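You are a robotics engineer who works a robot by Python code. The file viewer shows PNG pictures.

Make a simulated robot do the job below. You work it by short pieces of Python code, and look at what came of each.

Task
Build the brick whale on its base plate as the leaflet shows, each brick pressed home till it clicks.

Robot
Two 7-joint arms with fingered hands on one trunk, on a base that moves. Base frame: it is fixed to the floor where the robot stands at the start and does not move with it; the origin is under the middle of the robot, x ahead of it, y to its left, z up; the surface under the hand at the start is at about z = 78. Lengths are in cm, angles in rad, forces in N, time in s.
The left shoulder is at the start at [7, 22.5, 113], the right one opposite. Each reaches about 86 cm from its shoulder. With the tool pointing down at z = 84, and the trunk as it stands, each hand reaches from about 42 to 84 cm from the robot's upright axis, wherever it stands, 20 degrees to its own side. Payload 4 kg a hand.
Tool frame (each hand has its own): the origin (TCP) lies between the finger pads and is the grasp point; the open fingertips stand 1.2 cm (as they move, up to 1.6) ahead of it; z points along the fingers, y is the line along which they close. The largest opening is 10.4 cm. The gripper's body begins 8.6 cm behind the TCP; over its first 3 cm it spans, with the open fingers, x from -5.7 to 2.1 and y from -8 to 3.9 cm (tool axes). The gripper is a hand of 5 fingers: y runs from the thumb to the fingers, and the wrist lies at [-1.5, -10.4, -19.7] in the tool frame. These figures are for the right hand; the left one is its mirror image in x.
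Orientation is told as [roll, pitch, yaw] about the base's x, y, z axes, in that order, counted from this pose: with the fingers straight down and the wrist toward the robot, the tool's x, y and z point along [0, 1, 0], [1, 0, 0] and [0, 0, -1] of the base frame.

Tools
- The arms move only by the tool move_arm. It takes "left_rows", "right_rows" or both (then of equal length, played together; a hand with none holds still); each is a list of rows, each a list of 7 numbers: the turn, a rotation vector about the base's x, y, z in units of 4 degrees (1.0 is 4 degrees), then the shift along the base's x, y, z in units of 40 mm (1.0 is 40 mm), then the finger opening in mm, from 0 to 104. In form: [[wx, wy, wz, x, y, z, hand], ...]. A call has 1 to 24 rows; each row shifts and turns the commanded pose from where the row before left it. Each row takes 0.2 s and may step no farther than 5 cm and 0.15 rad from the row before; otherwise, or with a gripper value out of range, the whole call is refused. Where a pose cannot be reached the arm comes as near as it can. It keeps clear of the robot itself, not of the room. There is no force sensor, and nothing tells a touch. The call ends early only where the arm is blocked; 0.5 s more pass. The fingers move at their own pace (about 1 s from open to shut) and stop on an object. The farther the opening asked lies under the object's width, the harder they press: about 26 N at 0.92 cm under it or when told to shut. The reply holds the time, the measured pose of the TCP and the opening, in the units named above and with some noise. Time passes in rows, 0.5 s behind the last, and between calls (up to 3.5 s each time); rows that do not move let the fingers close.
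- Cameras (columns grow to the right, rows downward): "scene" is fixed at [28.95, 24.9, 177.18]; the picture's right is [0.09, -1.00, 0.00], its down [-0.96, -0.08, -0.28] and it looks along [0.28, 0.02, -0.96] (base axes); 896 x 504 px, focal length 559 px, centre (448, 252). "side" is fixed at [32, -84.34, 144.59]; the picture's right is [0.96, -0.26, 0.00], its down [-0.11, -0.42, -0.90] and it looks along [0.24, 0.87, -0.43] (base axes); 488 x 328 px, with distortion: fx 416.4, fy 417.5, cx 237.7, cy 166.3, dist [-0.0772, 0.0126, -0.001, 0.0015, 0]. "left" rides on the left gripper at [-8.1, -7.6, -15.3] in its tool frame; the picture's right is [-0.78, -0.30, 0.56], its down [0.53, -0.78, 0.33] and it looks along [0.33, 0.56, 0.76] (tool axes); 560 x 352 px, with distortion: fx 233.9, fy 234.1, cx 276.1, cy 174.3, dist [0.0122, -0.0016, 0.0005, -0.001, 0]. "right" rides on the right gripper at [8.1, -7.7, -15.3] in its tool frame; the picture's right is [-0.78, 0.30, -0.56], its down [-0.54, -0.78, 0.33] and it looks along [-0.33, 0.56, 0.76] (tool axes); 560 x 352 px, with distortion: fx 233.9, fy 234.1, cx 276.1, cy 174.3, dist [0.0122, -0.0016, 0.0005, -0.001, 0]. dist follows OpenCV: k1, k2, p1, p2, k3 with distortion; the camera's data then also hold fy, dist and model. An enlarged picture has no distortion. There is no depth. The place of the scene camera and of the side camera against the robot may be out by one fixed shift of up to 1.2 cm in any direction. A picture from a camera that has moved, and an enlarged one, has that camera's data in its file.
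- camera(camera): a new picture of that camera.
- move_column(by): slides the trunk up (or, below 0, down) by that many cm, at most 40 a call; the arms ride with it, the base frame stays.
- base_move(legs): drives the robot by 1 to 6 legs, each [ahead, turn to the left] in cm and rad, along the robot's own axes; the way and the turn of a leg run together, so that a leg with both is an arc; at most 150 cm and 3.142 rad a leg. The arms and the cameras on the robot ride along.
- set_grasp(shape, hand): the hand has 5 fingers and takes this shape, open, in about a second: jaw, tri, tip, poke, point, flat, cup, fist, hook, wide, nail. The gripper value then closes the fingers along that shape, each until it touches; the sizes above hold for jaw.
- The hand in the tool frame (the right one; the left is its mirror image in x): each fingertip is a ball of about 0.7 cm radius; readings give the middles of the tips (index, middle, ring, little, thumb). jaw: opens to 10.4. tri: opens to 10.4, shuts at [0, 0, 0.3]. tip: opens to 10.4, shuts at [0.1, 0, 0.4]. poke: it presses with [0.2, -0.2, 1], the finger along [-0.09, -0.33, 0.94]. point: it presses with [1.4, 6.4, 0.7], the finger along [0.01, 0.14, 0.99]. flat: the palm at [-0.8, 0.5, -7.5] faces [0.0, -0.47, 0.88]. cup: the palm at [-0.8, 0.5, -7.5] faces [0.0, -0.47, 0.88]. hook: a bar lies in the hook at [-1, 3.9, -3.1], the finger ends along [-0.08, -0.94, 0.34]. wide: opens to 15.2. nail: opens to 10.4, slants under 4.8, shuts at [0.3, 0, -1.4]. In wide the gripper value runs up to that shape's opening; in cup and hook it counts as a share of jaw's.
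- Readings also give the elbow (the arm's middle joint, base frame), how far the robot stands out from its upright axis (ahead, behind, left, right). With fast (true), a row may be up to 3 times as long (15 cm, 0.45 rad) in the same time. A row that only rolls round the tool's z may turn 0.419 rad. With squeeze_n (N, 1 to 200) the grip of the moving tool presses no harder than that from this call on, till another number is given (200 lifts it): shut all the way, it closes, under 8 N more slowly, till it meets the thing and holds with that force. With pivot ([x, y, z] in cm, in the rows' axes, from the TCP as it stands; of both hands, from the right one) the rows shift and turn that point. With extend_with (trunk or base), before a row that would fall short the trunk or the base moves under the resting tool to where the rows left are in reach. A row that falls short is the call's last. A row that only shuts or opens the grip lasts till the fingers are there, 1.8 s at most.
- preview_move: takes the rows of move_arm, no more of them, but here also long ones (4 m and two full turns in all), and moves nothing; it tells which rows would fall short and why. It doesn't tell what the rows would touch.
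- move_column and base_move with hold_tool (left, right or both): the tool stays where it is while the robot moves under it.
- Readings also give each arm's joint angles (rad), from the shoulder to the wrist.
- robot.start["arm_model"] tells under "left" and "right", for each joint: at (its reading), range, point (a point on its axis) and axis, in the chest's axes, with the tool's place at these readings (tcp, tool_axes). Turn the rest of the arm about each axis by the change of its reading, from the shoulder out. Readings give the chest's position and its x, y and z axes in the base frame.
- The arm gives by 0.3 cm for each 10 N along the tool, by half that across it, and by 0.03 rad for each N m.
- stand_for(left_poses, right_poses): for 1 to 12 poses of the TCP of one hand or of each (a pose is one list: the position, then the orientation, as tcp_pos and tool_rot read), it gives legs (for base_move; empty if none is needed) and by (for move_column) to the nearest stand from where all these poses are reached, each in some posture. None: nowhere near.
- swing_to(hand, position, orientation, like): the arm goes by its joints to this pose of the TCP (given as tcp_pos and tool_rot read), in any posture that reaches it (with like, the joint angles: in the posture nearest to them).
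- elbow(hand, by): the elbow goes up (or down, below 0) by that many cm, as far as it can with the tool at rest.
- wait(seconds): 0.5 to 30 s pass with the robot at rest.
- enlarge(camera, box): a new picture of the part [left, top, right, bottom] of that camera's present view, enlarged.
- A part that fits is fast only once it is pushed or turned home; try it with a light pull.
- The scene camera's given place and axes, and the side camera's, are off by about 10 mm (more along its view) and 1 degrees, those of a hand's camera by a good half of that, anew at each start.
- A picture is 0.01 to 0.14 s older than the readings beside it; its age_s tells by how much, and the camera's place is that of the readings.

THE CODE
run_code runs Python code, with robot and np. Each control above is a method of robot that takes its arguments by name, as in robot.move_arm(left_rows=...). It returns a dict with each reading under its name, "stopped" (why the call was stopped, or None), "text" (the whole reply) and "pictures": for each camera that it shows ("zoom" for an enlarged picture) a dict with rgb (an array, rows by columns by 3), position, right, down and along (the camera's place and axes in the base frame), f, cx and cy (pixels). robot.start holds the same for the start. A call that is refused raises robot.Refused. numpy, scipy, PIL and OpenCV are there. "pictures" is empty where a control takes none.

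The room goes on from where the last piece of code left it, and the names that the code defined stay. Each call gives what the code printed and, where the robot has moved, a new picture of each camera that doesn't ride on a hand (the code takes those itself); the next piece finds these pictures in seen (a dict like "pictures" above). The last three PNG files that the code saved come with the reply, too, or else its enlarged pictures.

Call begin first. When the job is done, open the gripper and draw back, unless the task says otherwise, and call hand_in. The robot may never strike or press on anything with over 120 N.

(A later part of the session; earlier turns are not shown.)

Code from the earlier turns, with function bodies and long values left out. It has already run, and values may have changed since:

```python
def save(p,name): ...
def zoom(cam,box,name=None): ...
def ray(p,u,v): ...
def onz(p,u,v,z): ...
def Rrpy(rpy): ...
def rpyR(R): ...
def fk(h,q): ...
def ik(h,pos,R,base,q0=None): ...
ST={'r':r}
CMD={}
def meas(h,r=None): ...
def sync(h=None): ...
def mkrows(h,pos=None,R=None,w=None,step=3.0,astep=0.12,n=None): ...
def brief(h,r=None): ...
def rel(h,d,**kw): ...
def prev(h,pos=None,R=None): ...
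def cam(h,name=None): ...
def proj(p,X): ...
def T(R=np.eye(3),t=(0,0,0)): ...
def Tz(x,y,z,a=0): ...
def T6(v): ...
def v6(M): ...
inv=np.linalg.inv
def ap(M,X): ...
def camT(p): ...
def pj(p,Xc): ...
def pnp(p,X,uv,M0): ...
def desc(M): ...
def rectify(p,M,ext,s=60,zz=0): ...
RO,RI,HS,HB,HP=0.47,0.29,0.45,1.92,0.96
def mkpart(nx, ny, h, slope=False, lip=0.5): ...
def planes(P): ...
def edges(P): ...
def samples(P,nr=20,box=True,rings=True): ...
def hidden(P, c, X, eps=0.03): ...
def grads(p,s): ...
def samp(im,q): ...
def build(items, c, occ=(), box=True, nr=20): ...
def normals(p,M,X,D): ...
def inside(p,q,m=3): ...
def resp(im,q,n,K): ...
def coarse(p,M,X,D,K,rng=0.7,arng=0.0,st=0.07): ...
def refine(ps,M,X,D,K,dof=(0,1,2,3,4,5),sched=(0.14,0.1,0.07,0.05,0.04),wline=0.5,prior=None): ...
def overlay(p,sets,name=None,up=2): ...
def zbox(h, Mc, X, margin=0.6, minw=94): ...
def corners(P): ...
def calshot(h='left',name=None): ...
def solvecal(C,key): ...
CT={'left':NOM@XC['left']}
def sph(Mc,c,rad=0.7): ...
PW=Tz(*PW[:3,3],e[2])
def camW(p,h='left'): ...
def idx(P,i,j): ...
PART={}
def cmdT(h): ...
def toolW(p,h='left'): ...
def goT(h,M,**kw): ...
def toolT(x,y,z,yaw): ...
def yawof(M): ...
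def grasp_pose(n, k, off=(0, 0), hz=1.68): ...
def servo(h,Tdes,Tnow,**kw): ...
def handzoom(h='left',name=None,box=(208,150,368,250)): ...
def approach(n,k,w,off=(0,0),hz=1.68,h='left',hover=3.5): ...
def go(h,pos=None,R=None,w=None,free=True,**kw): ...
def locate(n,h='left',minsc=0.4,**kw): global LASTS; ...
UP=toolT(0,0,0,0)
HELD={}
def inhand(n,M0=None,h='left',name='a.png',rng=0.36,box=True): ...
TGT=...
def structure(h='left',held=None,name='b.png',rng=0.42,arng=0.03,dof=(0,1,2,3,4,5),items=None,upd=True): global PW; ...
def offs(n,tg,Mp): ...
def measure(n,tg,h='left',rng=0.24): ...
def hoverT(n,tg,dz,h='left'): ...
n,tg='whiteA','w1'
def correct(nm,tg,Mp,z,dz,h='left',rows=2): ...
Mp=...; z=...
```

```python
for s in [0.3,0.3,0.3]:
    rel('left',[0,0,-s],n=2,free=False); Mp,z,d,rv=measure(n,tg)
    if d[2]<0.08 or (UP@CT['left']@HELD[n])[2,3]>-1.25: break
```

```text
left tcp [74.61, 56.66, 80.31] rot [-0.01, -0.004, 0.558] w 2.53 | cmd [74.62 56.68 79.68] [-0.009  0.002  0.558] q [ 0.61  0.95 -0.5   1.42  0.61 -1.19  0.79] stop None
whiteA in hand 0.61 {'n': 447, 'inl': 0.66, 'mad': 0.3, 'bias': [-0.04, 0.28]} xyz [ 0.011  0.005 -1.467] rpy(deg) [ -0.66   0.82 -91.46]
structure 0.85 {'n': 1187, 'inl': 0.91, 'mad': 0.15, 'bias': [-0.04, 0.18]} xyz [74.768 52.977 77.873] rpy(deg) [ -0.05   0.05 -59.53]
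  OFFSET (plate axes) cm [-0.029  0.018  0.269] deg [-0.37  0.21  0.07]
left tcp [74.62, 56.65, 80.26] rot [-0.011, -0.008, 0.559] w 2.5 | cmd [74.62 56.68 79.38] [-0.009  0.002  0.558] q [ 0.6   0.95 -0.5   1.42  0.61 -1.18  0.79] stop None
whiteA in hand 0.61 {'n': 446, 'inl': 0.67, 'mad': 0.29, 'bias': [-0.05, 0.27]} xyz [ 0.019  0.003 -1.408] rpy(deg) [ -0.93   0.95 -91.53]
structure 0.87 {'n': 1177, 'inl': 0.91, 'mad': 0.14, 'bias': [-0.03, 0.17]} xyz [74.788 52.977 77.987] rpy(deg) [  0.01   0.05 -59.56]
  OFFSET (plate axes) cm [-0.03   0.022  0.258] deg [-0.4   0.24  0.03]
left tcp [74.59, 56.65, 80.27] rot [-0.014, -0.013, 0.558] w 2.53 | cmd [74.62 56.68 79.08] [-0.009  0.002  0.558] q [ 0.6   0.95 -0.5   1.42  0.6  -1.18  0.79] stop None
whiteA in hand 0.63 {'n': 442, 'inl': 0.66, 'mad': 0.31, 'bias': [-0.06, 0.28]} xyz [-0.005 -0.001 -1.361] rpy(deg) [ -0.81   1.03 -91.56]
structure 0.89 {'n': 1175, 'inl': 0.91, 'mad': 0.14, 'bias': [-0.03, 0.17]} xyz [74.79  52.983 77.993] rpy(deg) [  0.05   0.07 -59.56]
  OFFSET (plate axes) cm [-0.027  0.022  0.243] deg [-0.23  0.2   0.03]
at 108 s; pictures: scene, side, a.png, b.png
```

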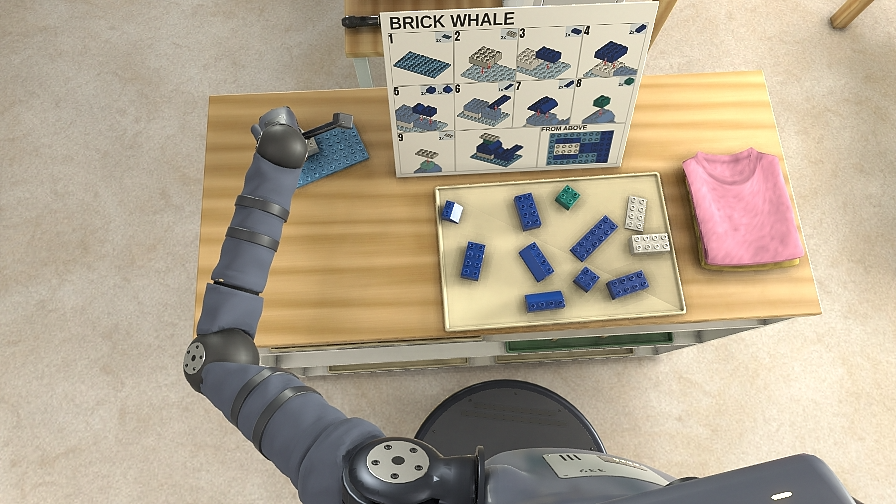

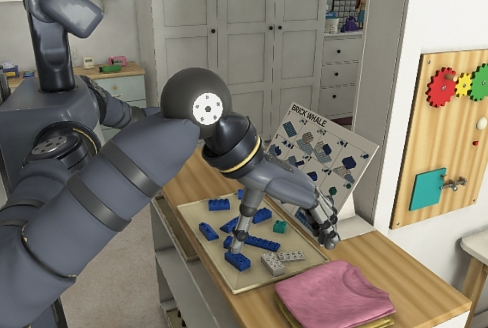

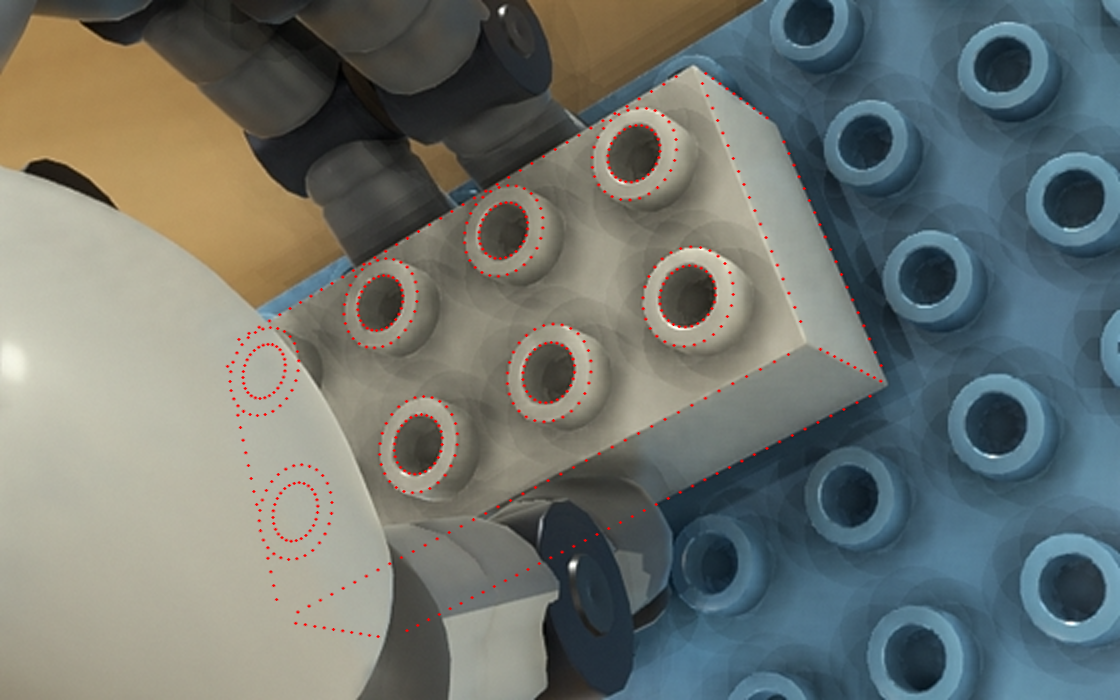

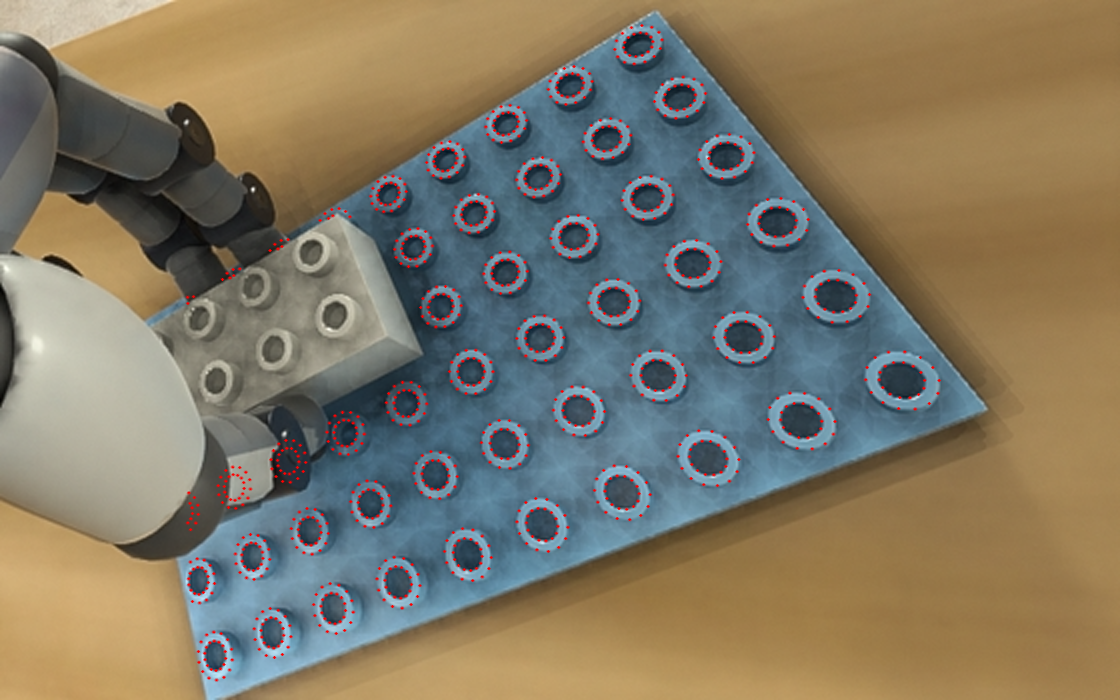

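```python
for s in [0.3,0.3]:
    rel('left',[0,0,-s],n=2,free=False); Mp,z,d,rv=measure(n,tg); print(ST['r']['left_fingertips'],ST['r']['chest position'])
    if d[2]<0.08 or (UP@CT['left']@HELD[n])[2,3]>-1.15: break
```

```text
left tcp [74.66, 56.54, 80.21] rot [-0.014, -0.01, 0.56] w 2.63 | cmd [74.62 56.68 78.78] [-0.009  0.002  0.558] q [ 0.6   0.95 -0.5   1.41  0.6  -1.18  0.79] stop None
whiteA in hand 0.62 {'n': 442, 'inl': 0.65, 'mad': 0.32, 'bias': [-0.07, 0.31]} xyz [-0.031  0.042 -1.353] rpy(deg) [ -0.81   1.04 -91.6 ]
structure 0.86 {'n': 1178, 'inl': 0.91, 'mad': 0.15, 'bias': [-0.04, 0.17]} xyz [74.697 52.979 78.013] rpy(deg) [ -0.01   0.08 -59.64]
  OFFSET (plate axes) cm [-0.032  0.021  0.243] deg [-0.15  0.26  0.07]
[[-0.92, 1.99, 0.34], [0.88, 1.85, 0.29], [2.49, -0.39, -6.51], [3.82, -0.57, -7.16], [0.01, -2.24, 0.24]] [13.52, 7.05, 112.97]
left tcp [74.65, 56.54, 80.2] rot [-0.014, -0.012, 0.56] w 2.63 | cmd [74.62 56.68 78.48] [-0.009  0.002  0.558] q [ 0.6   0.95 -0.5   1.41  0.6  -1.18  0.79] stop None
whiteA in hand 0.61 {'n': 445, 'inl': 0.65, 'mad': 0.31, 'bias': [-0.07, 0.28]} xyz [-0.02   0.034 -1.348] rpy(deg) [ -0.86   1.14 -91.68]
structure 0.88 {'n': 1177, 'inl': 0.92, 'mad': 0.14, 'bias': [-0.04, 0.16]} xyz [74.702 52.974 78.017] rpy(deg) [  0.01   0.12 -59.64]
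  OFFSET (plate axes) cm [-0.028  0.023  0.241] deg [-0.12  0.24  0.01]
[[-0.93, 1.86, 0.4], [0.88, 1.85, 0.29], [2.49, -0.39, -6.51], [3.82, -0.57, -7.16], [0.01, -2.24, 0.24]] [13.49, 7.03, 112.97]
at 111 s; pictures: scene, side, a.png, b.png
```

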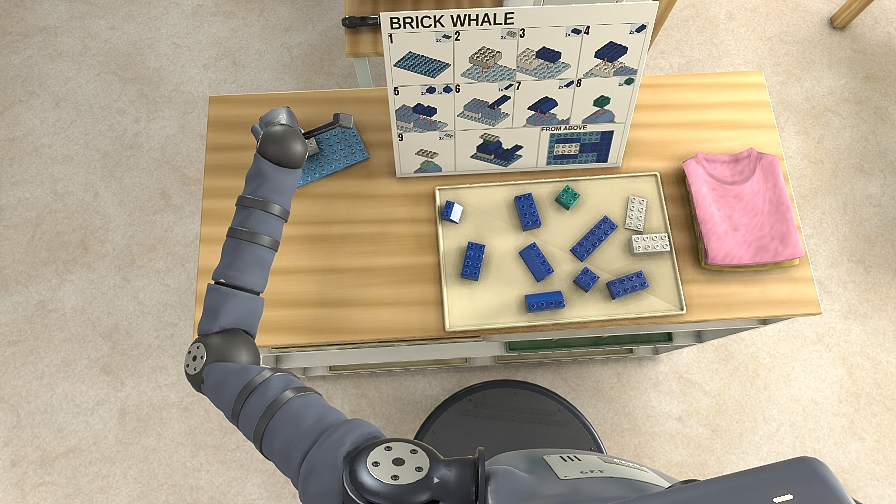

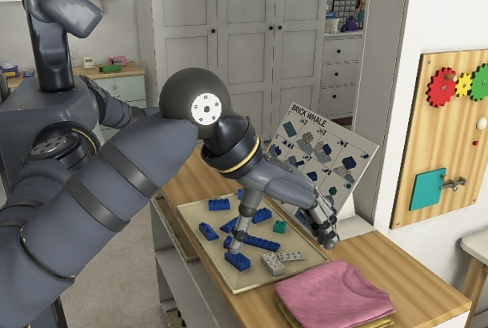

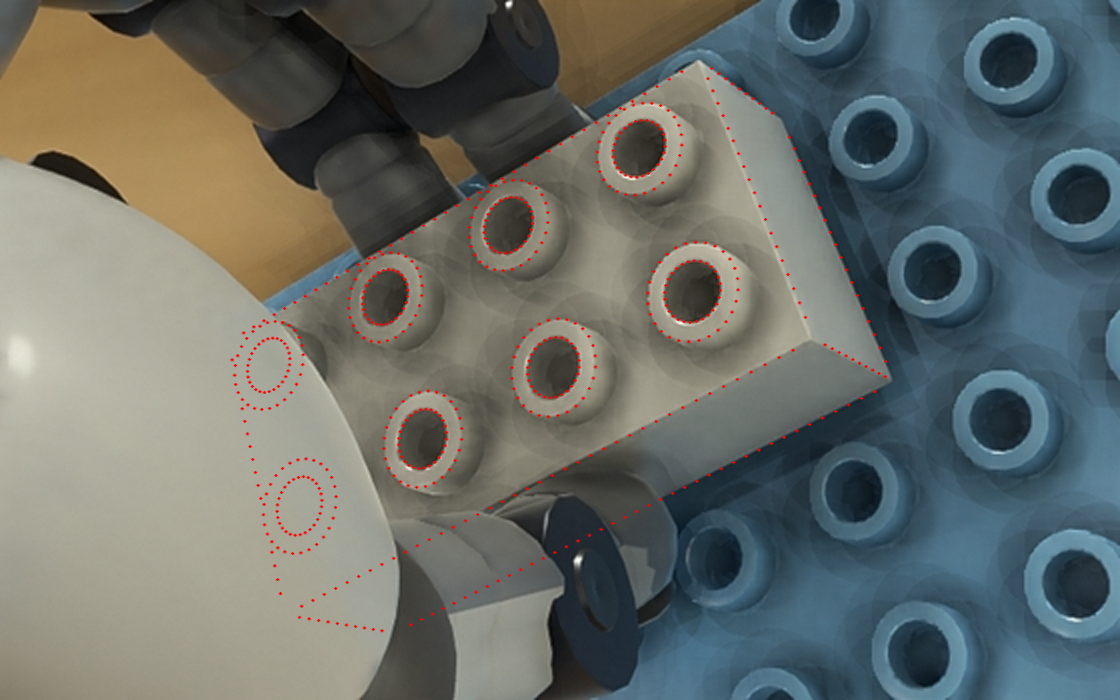

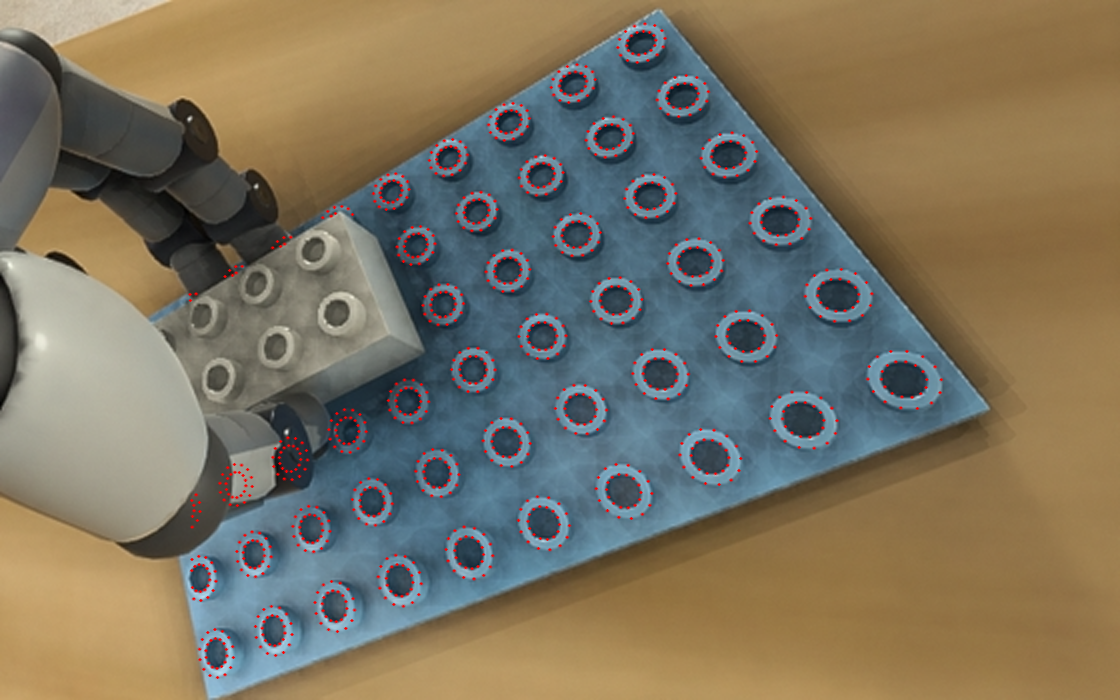

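```python
go('left',[74.62,56.68,80.35],n=4,free=False); go('left',w=48); rel('left',[0,0,4],step=1.5)
def seat(n,tg,h='left',name='a.png',Mp=None,guess=0.2):
    # pose of a set-down part against the structure
    if Mp is None: 
        p=cam(h); M0=inv(camW(p,h))@PW; HELD[n]=M0@Tz(0,0,guess)@TGT[tg]; Mp,z=structure(h,held=n,name='b.png')
    HELD[n]=Mp@Tz(0,0,guess)@TGT[tg]; inhand(n,h=h,name=name,rng=0.18); d,rv=offs(n,tg,Mp); return Mp,d,rv
Mp,d,rv=seat(n,tg)
r=go('left',w=0); print(r['left_fingertips']); handzoom(name='c.png');
```

```text
left tcp [74.55, 56.79, 80.28] rot [-0.007, 0.003, 0.558] w 2.52 | cmd [74.62 56.68 80.35] [-0.009  0.002  0.558] q [ 0.61  0.95 -0.49  1.42  0.61 -1.2   0.78] stop None
left tcp [74.56, 56.77, 80.28] rot [-0.007, 0.003, 0.558] w 4.8 | cmd [74.62 56.68 80.35] [-0.009  0.002  0.558] q [ 0.61  0.95 -0.49  1.42  0.61 -1.2   0.78] stop None
left tcp [74.39, 56.77, 84.32] rot [-0.007, 0.003, 0.558] w 4.8 | cmd [74.62 56.68 84.35] [-0.009  0.002  0.558] q [ 0.66  0.98 -0.47  1.47  0.65 -1.29  0.76] stop None
structure 0.89 {'n': 1274, 'inl': 0.92, 'mad': 0.14, 'bias': [-0.04, 0.18]} xyz [74.59  53.095 78.076] rpy(deg) [  0.13   0.13 -59.68]
whiteA in hand 0.79 {'n': 606, 'inl': 0.9, 'mad': 0.24, 'bias': [-0.09, 0.35]} xyz [ 0.074  0.051 -5.447] rpy(deg) [  0.04   0.69 -91.64]
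  OFFSET (plate axes) cm [-0.026  0.015  0.237] deg [-0.16  0.13 -0.01]
left tcp [74.39, 56.77, 84.31] rot [-0.007, 0.003, 0.558] w 0.0 | cmd [74.62 56.68 84.35] [-0.009  0.002  0.558] q [ 0.66  0.98 -0.47  1.47  0.65 -1.29  0.76] stop None
[[-0.94, 0.3, 0.42], [0.81, 0.24, 0.45], [2.48, -0.66, -5.53], [3.58, -0.81, -6.22], [0.01, -0.75, 0.35]]
at 117 s; pictures: scene, side, b.png, a.png, c.png
```

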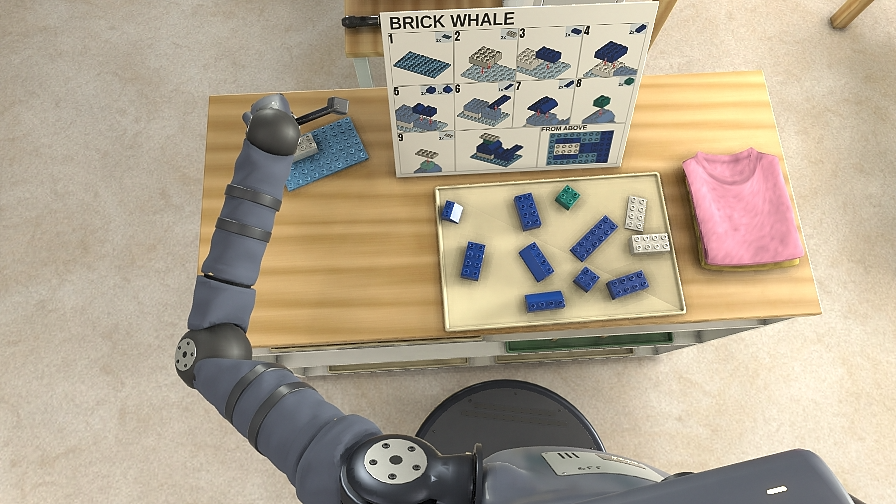

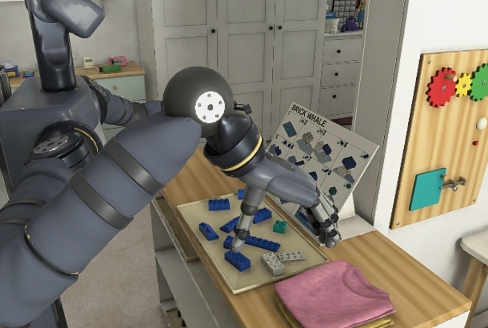

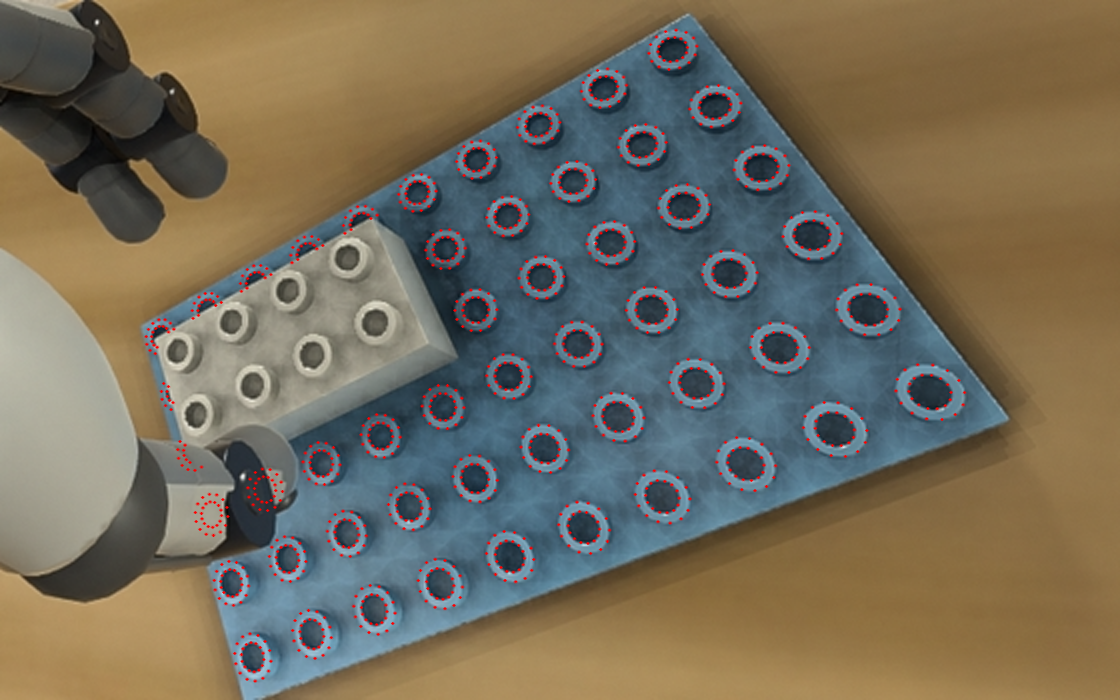

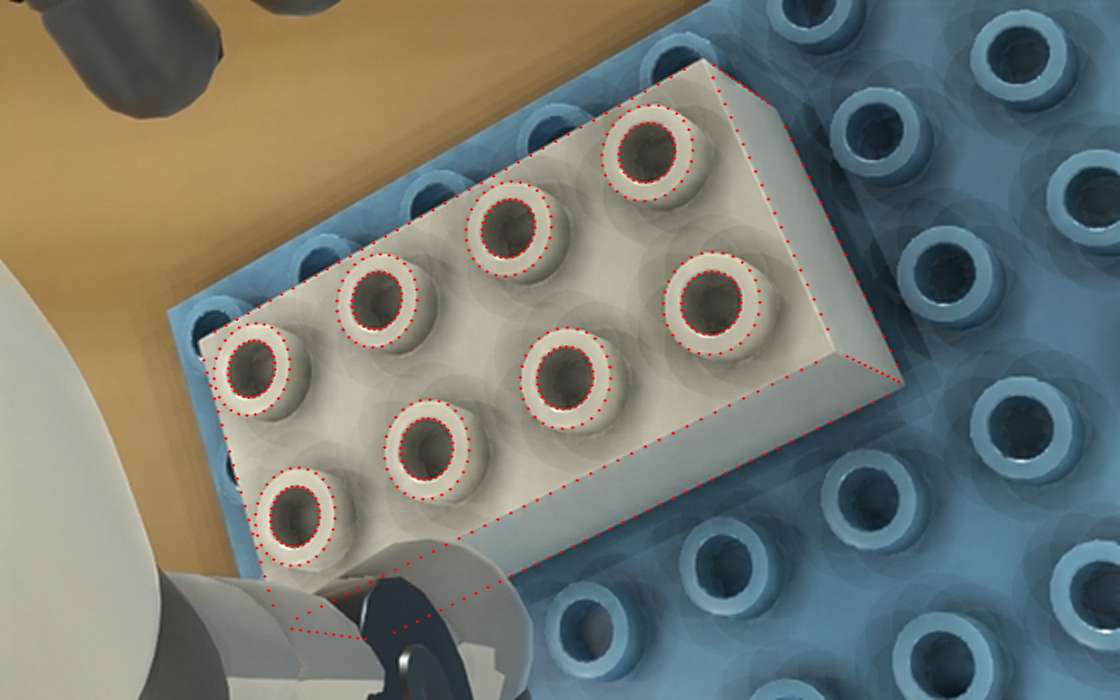

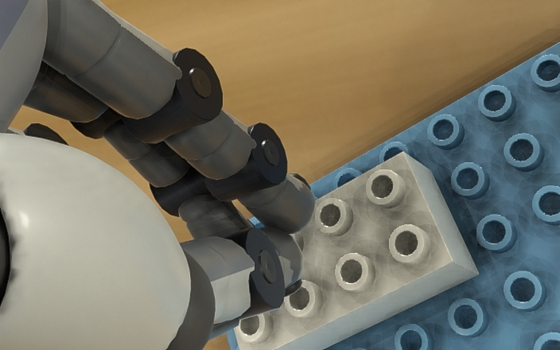

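```python
def press_pose(n,tg,k,off=(0,0),dz=0.24):
    return Tz(0,0,dz)@TGT[tg]@toolT(off[0],off[1],PART[n]['h']+HS+1.1,k*np.pi/2)
def tool_in_plate(Mp,h='left'): return inv(Mp)@inv(CT[h])
def servoP(Gp,Mp,z,h='left',**kw):
    Cw=camW(z,h); return goT(h,Cw@Mp@Gp@inv(Cw@inv(CT[h]))@cmdT(h),**kw)
Mp,z=structure(held=n); Gp=press_pose(n,tg,1,(0,0.1))
servoP(Tz(0,0,0.4)@Gp,Mp,z,n=3); robot.wait(seconds=0.5)
Mp,z=structure(held=n); print(tool_in_plate(Mp)[:3,3],Gp[:3,3]); z0=CMD['left'][0][2]-(tool_in_plate(Mp)[2,3]-Gp[2,3]); print(z0)
for dep in [0.5,1.0,1.5,2.0]:
    c=CMD['left'][0].copy(); c[2]=z0-dep; r=go('left',c,n=3,free=False); ST['r']=r=robot.wait(seconds=0.5)
    Mp,d,rv=seat(n,tg,guess=d[2]); print('dep',dep,'tool',tool_in_plate(Mp)[:3,3],r['chest position'],r['left_fingertips'][:2],r['left_fingertips'][4])
    if d[2]<0.06: break
```

```text
structure 0.92 {'n': 1288, 'inl': 0.94, 'mad': 0.16, 'bias': [-0.05, 0.19]} xyz [74.585 53.101 78.083] rpy(deg) [  0.13   0.09 -59.69]
left tcp [74.78, 56.59, 82.73] rot [0.001, 0.0, 0.53] w 0.0 | cmd [74.75 56.73 82.79] [-0.001 -0.001  0.53 ] q [ 0.64  0.96 -0.48  1.44  0.64 -1.24  0.74] stop None
structure 0.83 {'n': 1312, 'inl': 0.86, 'mad': 0.14, 'bias': [-0.03, 0.19]} xyz [74.588 53.097 78.006] rpy(deg) [  0.11   0.11 -59.68]
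[-3.04   1.79   4.687] [-3.2   1.7   4.31]
82.41193605911495
left tcp [74.7, 56.7, 82.32] rot [-0.001, -0.009, 0.531] w 0.0 | cmd [74.75 56.73 81.91] [-0.001 -0.001  0.53 ] q [ 0.63  0.96 -0.48  1.44  0.63 -1.22  0.74] stop None
structure 0.9 {'n': 1281, 'inl': 0.95, 'mad': 0.15, 'bias': [-0.02, 0.18]} xyz [74.659 53.028 78.099] rpy(deg) [  0.12   0.1  -59.75]
whiteA in hand 0.45 {'n': 387, 'inl': 0.54, 'mad': 0.24, 'bias': [-0.05, 0.17]} xyz [-0.241  0.181 -3.486] rpy(deg) [ -0.36   0.63 -90.04]
  OFFSET (plate axes) cm [-0.022  0.017  0.268] deg [0.1  0.37 0.04]
dep 0.5 tool [-3.057  1.83   4.356] [13.72, 7.2, 112.95] [[-0.83, 0.15, 0.41], [0.93, 0.04, 0.24]] [0.01, -0.04, 0.14]
left tcp [74.82, 56.69, 82.38] rot [-0.007, -0.015, 0.531] w 0.0 | cmd [74.75 56.73 81.41] [-0.001 -0.001  0.53 ] q [ 0.62  0.96 -0.48  1.44  0.63 -1.21  0.75] stop None
structure 0.9 {'n': 1282, 'inl': 0.96, 'mad': 0.14, 'bias': [-0.03, 0.17]} xyz [74.72  53.133 77.986] rpy(deg) [ -0.09   0.15 -59.64]
whiteA in hand 0.39 {'n': 369, 'inl': 0.52, 'mad': 0.26, 'bias': [0.02, 0.17]} xyz [-0.35   0.193 -3.411] rpy(deg) [ -3.91   1.44 -90.08]
  OFFSET (plate axes) cm [-0.02   0.011  0.236] deg [-2.98  0.95  0.03]
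dep 1.0 tool [-3.057  1.906  4.254] [13.69, 7.15, 112.95] [[-0.83, 0.15, 0.41], [0.93, 0.04, 0.24]] [0.01, -0.04, 0.14]
left tcp [74.83, 56.83, 82.22] rot [-0.01, -0.021, 0.533] w 0.0 | cmd [74.75 56.73 80.91] [-0.001 -0.001  0.53 ] q [ 0.62  0.96 -0.48  1.44  0.62 -1.2   0.75] stop None
structure 0.94 {'n': 1282, 'inl': 0.96, 'mad': 0.15, 'bias': [-0.04, 0.18]} xyz [74.705 53.039 78.02 ] rpy(deg) [  0.04   0.11 -59.65]
whiteA in hand 0.35 {'n': 347, 'inl': 0.48, 'mad': 0.3, 'bias': [0.02, 0.12]} xyz [-0.445  0.215 -3.347] rpy(deg) [ -6.24   1.92 -90.23]
  OFFSET (plate axes) cm [-0.018 -0.002  0.209] deg [-5.02  1.34  0.03]
dep 1.5 tool [-3.038  1.972  4.167] [13.61, 7.11, 113.0] [[-0.83, 0.15, 0.41], [0.93, 0.04, 0.24]] [0.01, -0.04, 0.14]
left tcp [74.82, 56.86, 82.18] rot [-0.012, -0.03, 0.536] w 0.0 | cmd [74.75 56.73 80.41] [-0.001 -0.001  0.53 ] q [ 0.61  0.96 -0.48  1.44  0.62 -1.19  0.75] stop None
structure 0.92 {'n': 1287, 'inl': 0.95, 'mad': 0.14, 'bias': [-0.02, 0.16]} xyz [74.664 53.064 77.977] rpy(deg) [  0.05   0.12 -59.64]
whiteA in hand 0.35 {'n': 345, 'inl': 0.47, 'mad': 0.29, 'bias': [-0.01, 0.17]} xyz [-0.497  0.201 -3.338] rpy(deg) [ -6.99   1.35 -90.19]
  OFFSET (plate axes) cm [-0.022  0.001  0.169] deg [-5.35  0.57  0.06]
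dep 2.0 tool [-3.067  2.002  4.122] [13.44, 7.14, 112.94] [[-0.83, 0.15, 0.41], [0.93, 0.04, 0.24]] [0.01, -0.04, 0.14]
at 124 s; pictures: scene, side, b.png, a.png
```

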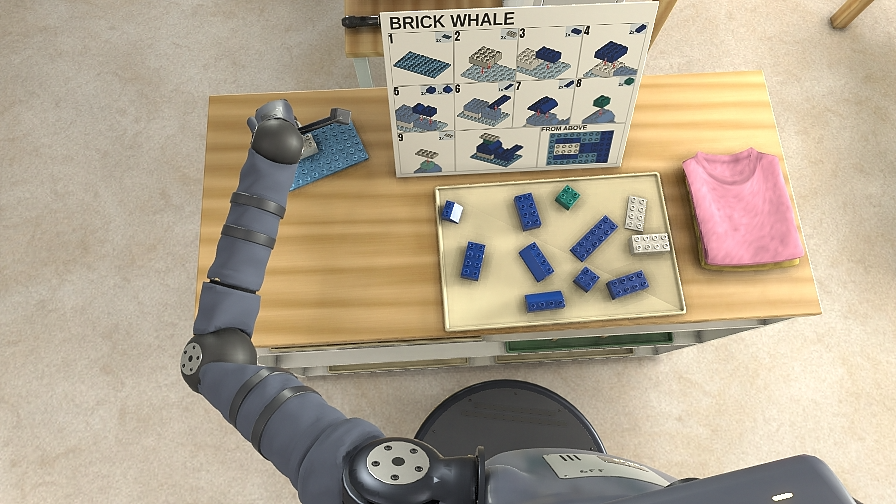

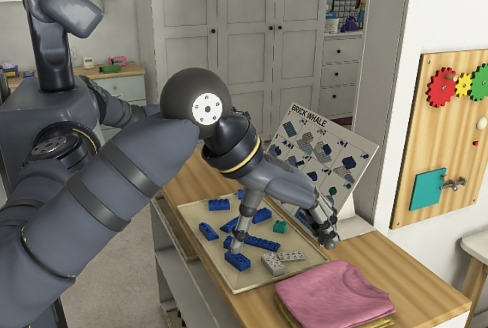

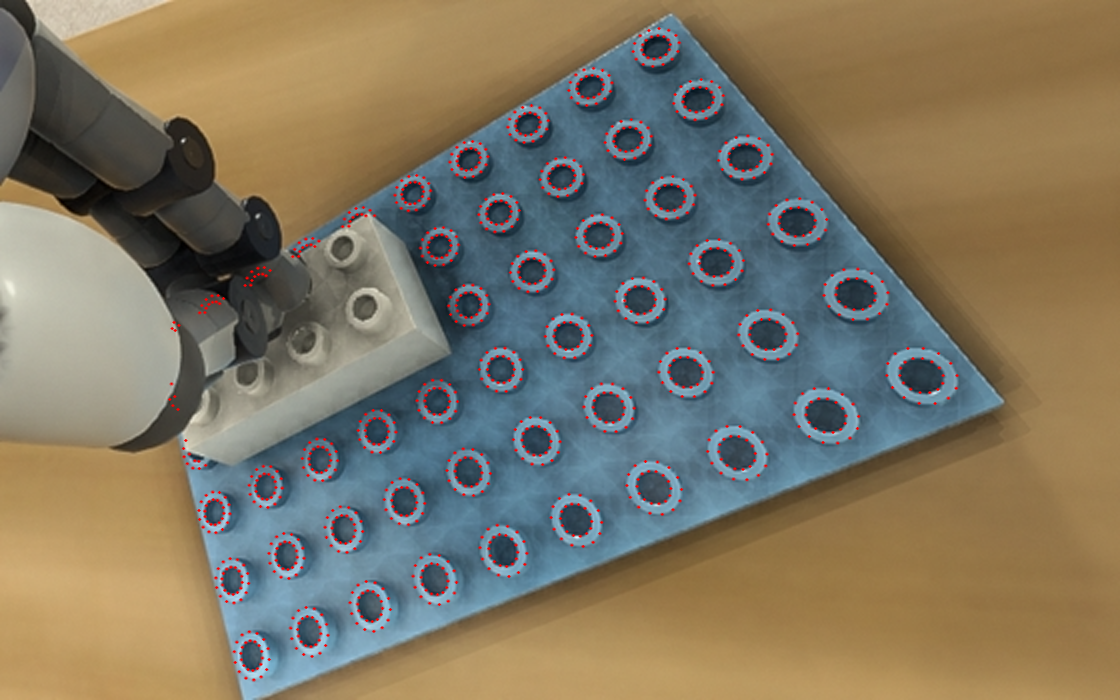

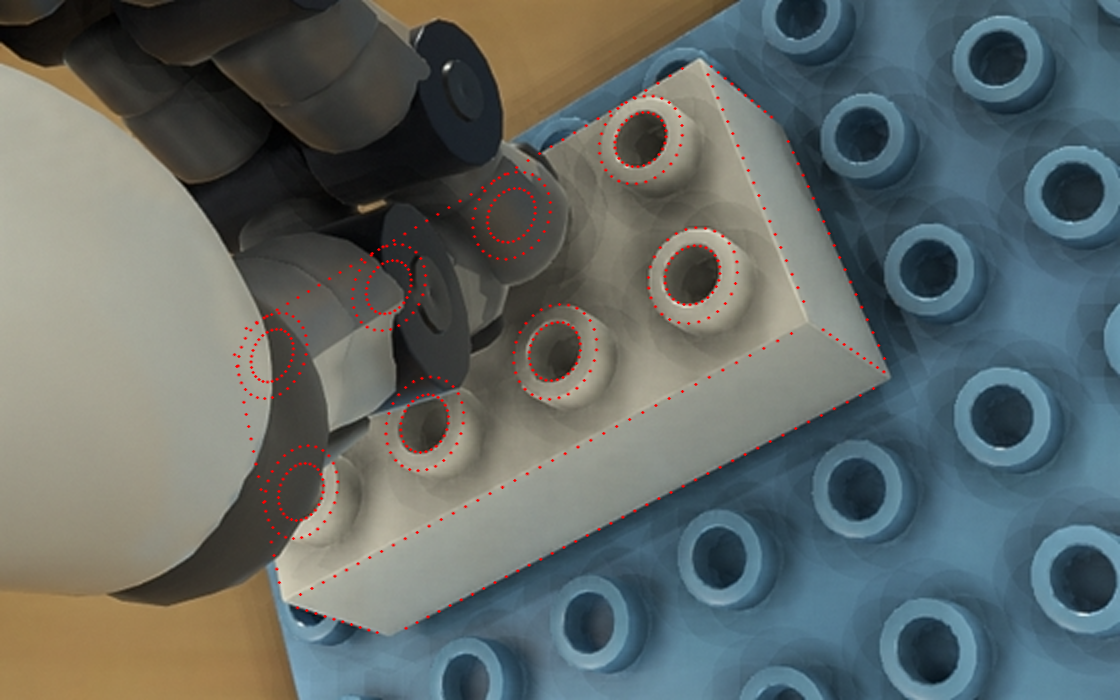

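```python
def press(n,tg,k,off,deps,d0=0.24,h='left',stop=0.05,w=None):
    Mp,z=structure(h,held=n); Gp=press_pose(n,tg,k,off,d0)
    servoP(Tz(0,0,0.5)@Gp,Mp,z,h,n=3,quiet=True,w=w); robot.wait(seconds=0.5)
    Mp,z=structure(h,held=n); servoP(Tz(0,0,0.3)@Gp,Mp,z,h,n=1,quiet=True); z0=CMD[h][0][2]-0.3; dz=d0
    for dep in deps:
        c=CMD[h][0].copy(); c[2]=z0-dep; r=go(h,c,n=3,free=False,quiet=True); ST['r']=r=robot.wait(seconds=0.5)
        Mp,z=structure(h,held=n); HELD[n]=Mp@LASTREL[n]; inhand(n,h=h,rng=0.12); d,rv=offs(n,tg,Mp); LASTREL[n]=inv(Mp)@HELD[n]
        print('dep',dep,'tool',tool_in_plate(Mp)[:3,3],'chest',r['chest position'],r[h+'_fingertips'][:2],r[h+'_fingertips'][4])
        if d[2]<stop and np.abs(rv[:2]).max()<0.8: break
    c=CMD[h][0].copy(); c[2]=z0+1.0; go(h,c,step=1.0,quiet=True); robot.wait(seconds=0.5); p=cam(h); HELD[n]=inv(camW(p,h))@PW@LASTREL[n]
LASTREL={n:inv(Mp)@HELD[n]}
c=CMD['left'][0].copy(); c[2]=z0+1.0; go('left',c,step=1.0); p=cam('left'); HELD[n]=inv(camW(p))@PW@LASTREL[n]
press(n,tg,1,(0,-0.95),[0.6,1.2,1.7,2.1],d0=0.3)
```

```text
left tcp [74.47, 56.79, 83.46] rot [0.001, 0.0, 0.532] w 0.0 | cmd [74.75 56.73 83.41] [-0.001 -0.001  0.53 ] q [ 0.64  0.97 -0.47  1.46  0.64 -1.26  0.74] stop None
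structure 0.92 {'n': 1289, 'inl': 0.95, 'mad': 0.15, 'bias': [-0.03, 0.2]} xyz [74.578 53.13  78.014] rpy(deg) [ -0.02   0.08 -59.61]
structure 0.84 {'n': 1257, 'inl': 0.88, 'mad': 0.14, 'bias': [-0.04, 0.15]} xyz [74.672 53.067 77.883] rpy(deg) [  0.01   0.1  -59.5 ]
structure 0.79 {'n': 1244, 'inl': 0.85, 'mad': 0.15, 'bias': [-0.02, 0.17]} xyz [74.6   53.077 78.009] rpy(deg) [  0.07   0.17 -59.6 ]
whiteA in hand 0.25 {'n': 322, 'inl': 0.46, 'mad': 0.31, 'bias': [-0.12, 0.16]} xyz [ 0.906  0.011 -3.565] rpy(deg) [ -6.47   0.77 -90.19]
  OFFSET (plate axes) cm [-0.037  0.005  0.142] deg [-6.02  0.6  -0.08]
dep 0.6 tool [-3.236  0.672  4.299] chest [13.67, 7.19, 113.02] [[-0.83, 0.15, 0.41], [0.93, 0.04, 0.24]] [0.01, -0.04, 0.14]
structure 0.92 {'n': 1278, 'inl': 0.96, 'mad': 0.14, 'bias': [-0.03, 0.16]} xyz [74.509 53.093 78.05 ] rpy(deg) [ -0.02   0.08 -59.54]
whiteA in hand 0.22 {'n': 312, 'inl': 0.41, 'mad': 0.29, 'bias': [-0.15, 0.06]} xyz [ 0.914  0.066 -3.527] rpy(deg) [ -3.67   1.34 -90.11]
  OFFSET (plate axes) cm [-0.038  0.031  0.052] deg [-2.81  0.95 -0.01]
dep 1.2 tool [-3.195  0.665  4.165] chest [13.61, 7.15, 113.06] [[-0.76, 0.17, 0.3], [0.93, 0.04, 0.24]] [0.01, -0.04, 0.14]
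structure 0.92 {'n': 1289, 'inl': 0.96, 'mad': 0.14, 'bias': [-0.01, 0.16]} xyz [74.524 53.044 77.94 ] rpy(deg) [  0.08   0.11 -59.59]
whiteA in hand 0.24 {'n': 301, 'inl': 0.4, 'mad': 0.31, 'bias': [-0.0, 0.02]} xyz [ 0.949  0.113 -3.519] rpy(deg) [ -0.63   1.7  -89.94]
  OFFSET (plate axes) cm [-0.039  0.065 -0.048] deg [0.47 1.17 0.13]
dep 1.7 tool [-3.158  0.648  4.053] chest [13.58, 7.05, 113.03] [[-0.81, 0.03, 0.29], [0.93, 0.04, 0.24]] [0.13, -0.13, 0.17]
structure 0.91 {'n': 1279, 'inl': 0.97, 'mad': 0.14, 'bias': [-0.02, 0.16]} xyz [74.54  53.102 78.043] rpy(deg) [  0.04   0.13 -59.6 ]
whiteA in hand 0.27 {'n': 311, 'inl': 0.4, 'mad': 0.26, 'bias': [-0.08, 0.01]} xyz [ 0.865  0.087 -3.469] rpy(deg) [ -0.84   0.91 -90.  ]
  OFFSET (plate axes) cm [-0.035  0.046 -0.069] deg [0.42 0.31 0.11]
dep 2.1 tool [-3.183  0.706  3.981] chest [13.54, 7.02, 113.03] [[-0.81, -0.08, 0.3], [0.93, 0.04, 0.24]] [0.13, -0.13, 0.17]
at 134 s; pictures: scene, side, b.png, a.png
```

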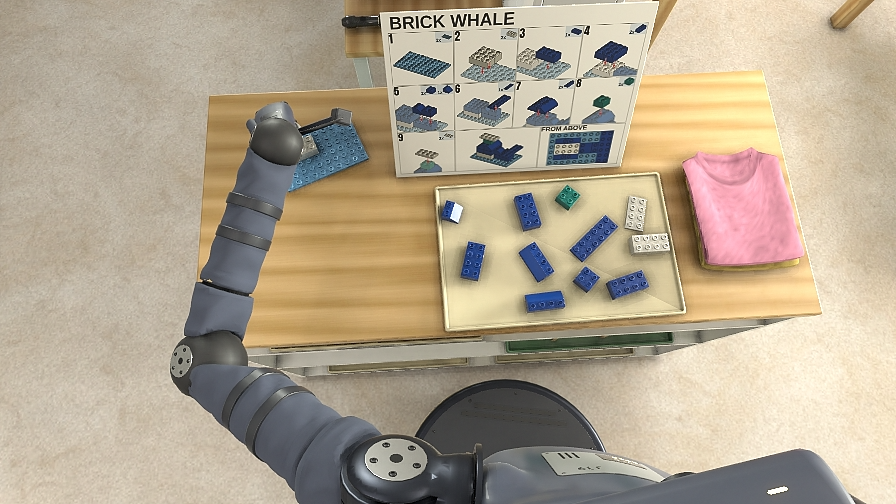

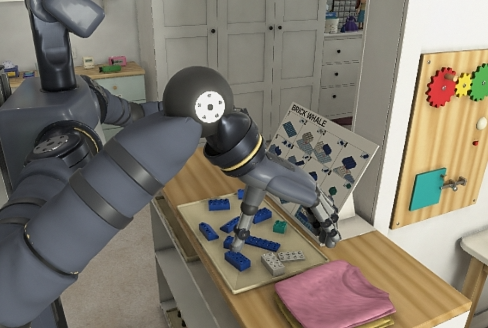

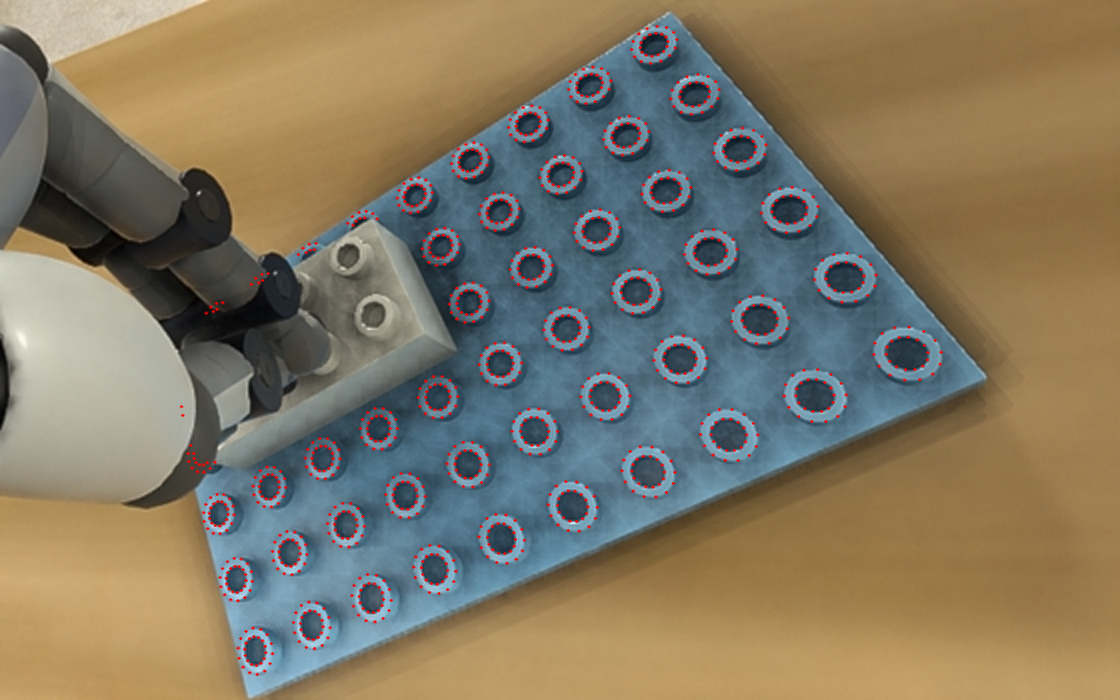

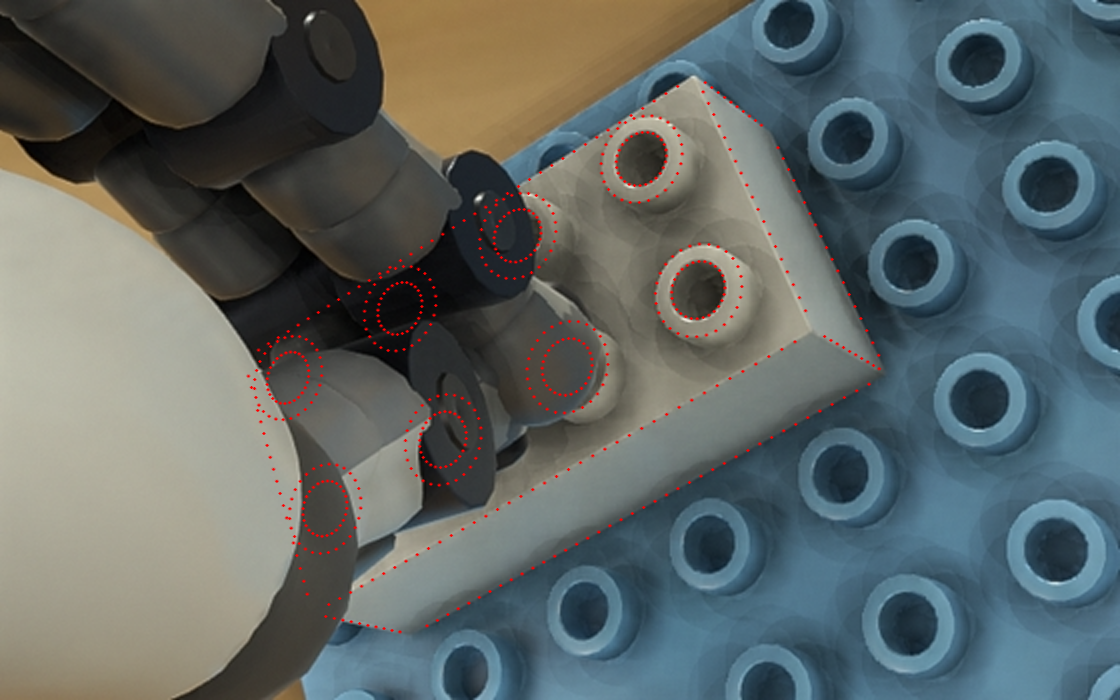

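```python
rel('left',[0,0,1.5],w=64); rel('left',[-1.5,1.5,0.5]); robot.wait(seconds=0.5)
Mp,d,rv=seat(n,tg,guess=0)
```

```text
left tcp [73.63, 56.35, 84.86] rot [0.002, 0.001, 0.533] w 2.34 | cmd [73.64 56.2  84.85] [-0.    -0.001  0.529] q [ 0.63  1.01 -0.47  1.52  0.66 -1.29  0.76] stop None
left tcp [71.88, 57.77, 85.31] rot [0.0, -0.001, 0.531] w 6.33 | cmd [72.14 57.7  85.35] [-0.    -0.001  0.529] q [ 0.58  1.07 -0.43  1.56  0.71 -1.27  0.76] stop None
structure 0.95 {'n': 1345, 'inl': 0.96, 'mad': 0.13, 'bias': [-0.02, 0.15]} xyz [74.452 53.025 77.995] rpy(deg) [  0.04   0.11 -59.56]
whiteA in hand 0.84 {'n': 637, 'inl': 0.95, 'mad': 0.25, 'bias': [-0.05, 0.26]} xyz [ 1.483 -2.166 -6.711] rpy(deg) [  0.41   0.06 -90.02]
  OFFSET (plate axes) cm [-0.011  0.026 -0.037] deg [0.41 0.03 0.01]
at 136 s; pictures: scene, side, b.png, a.png
```

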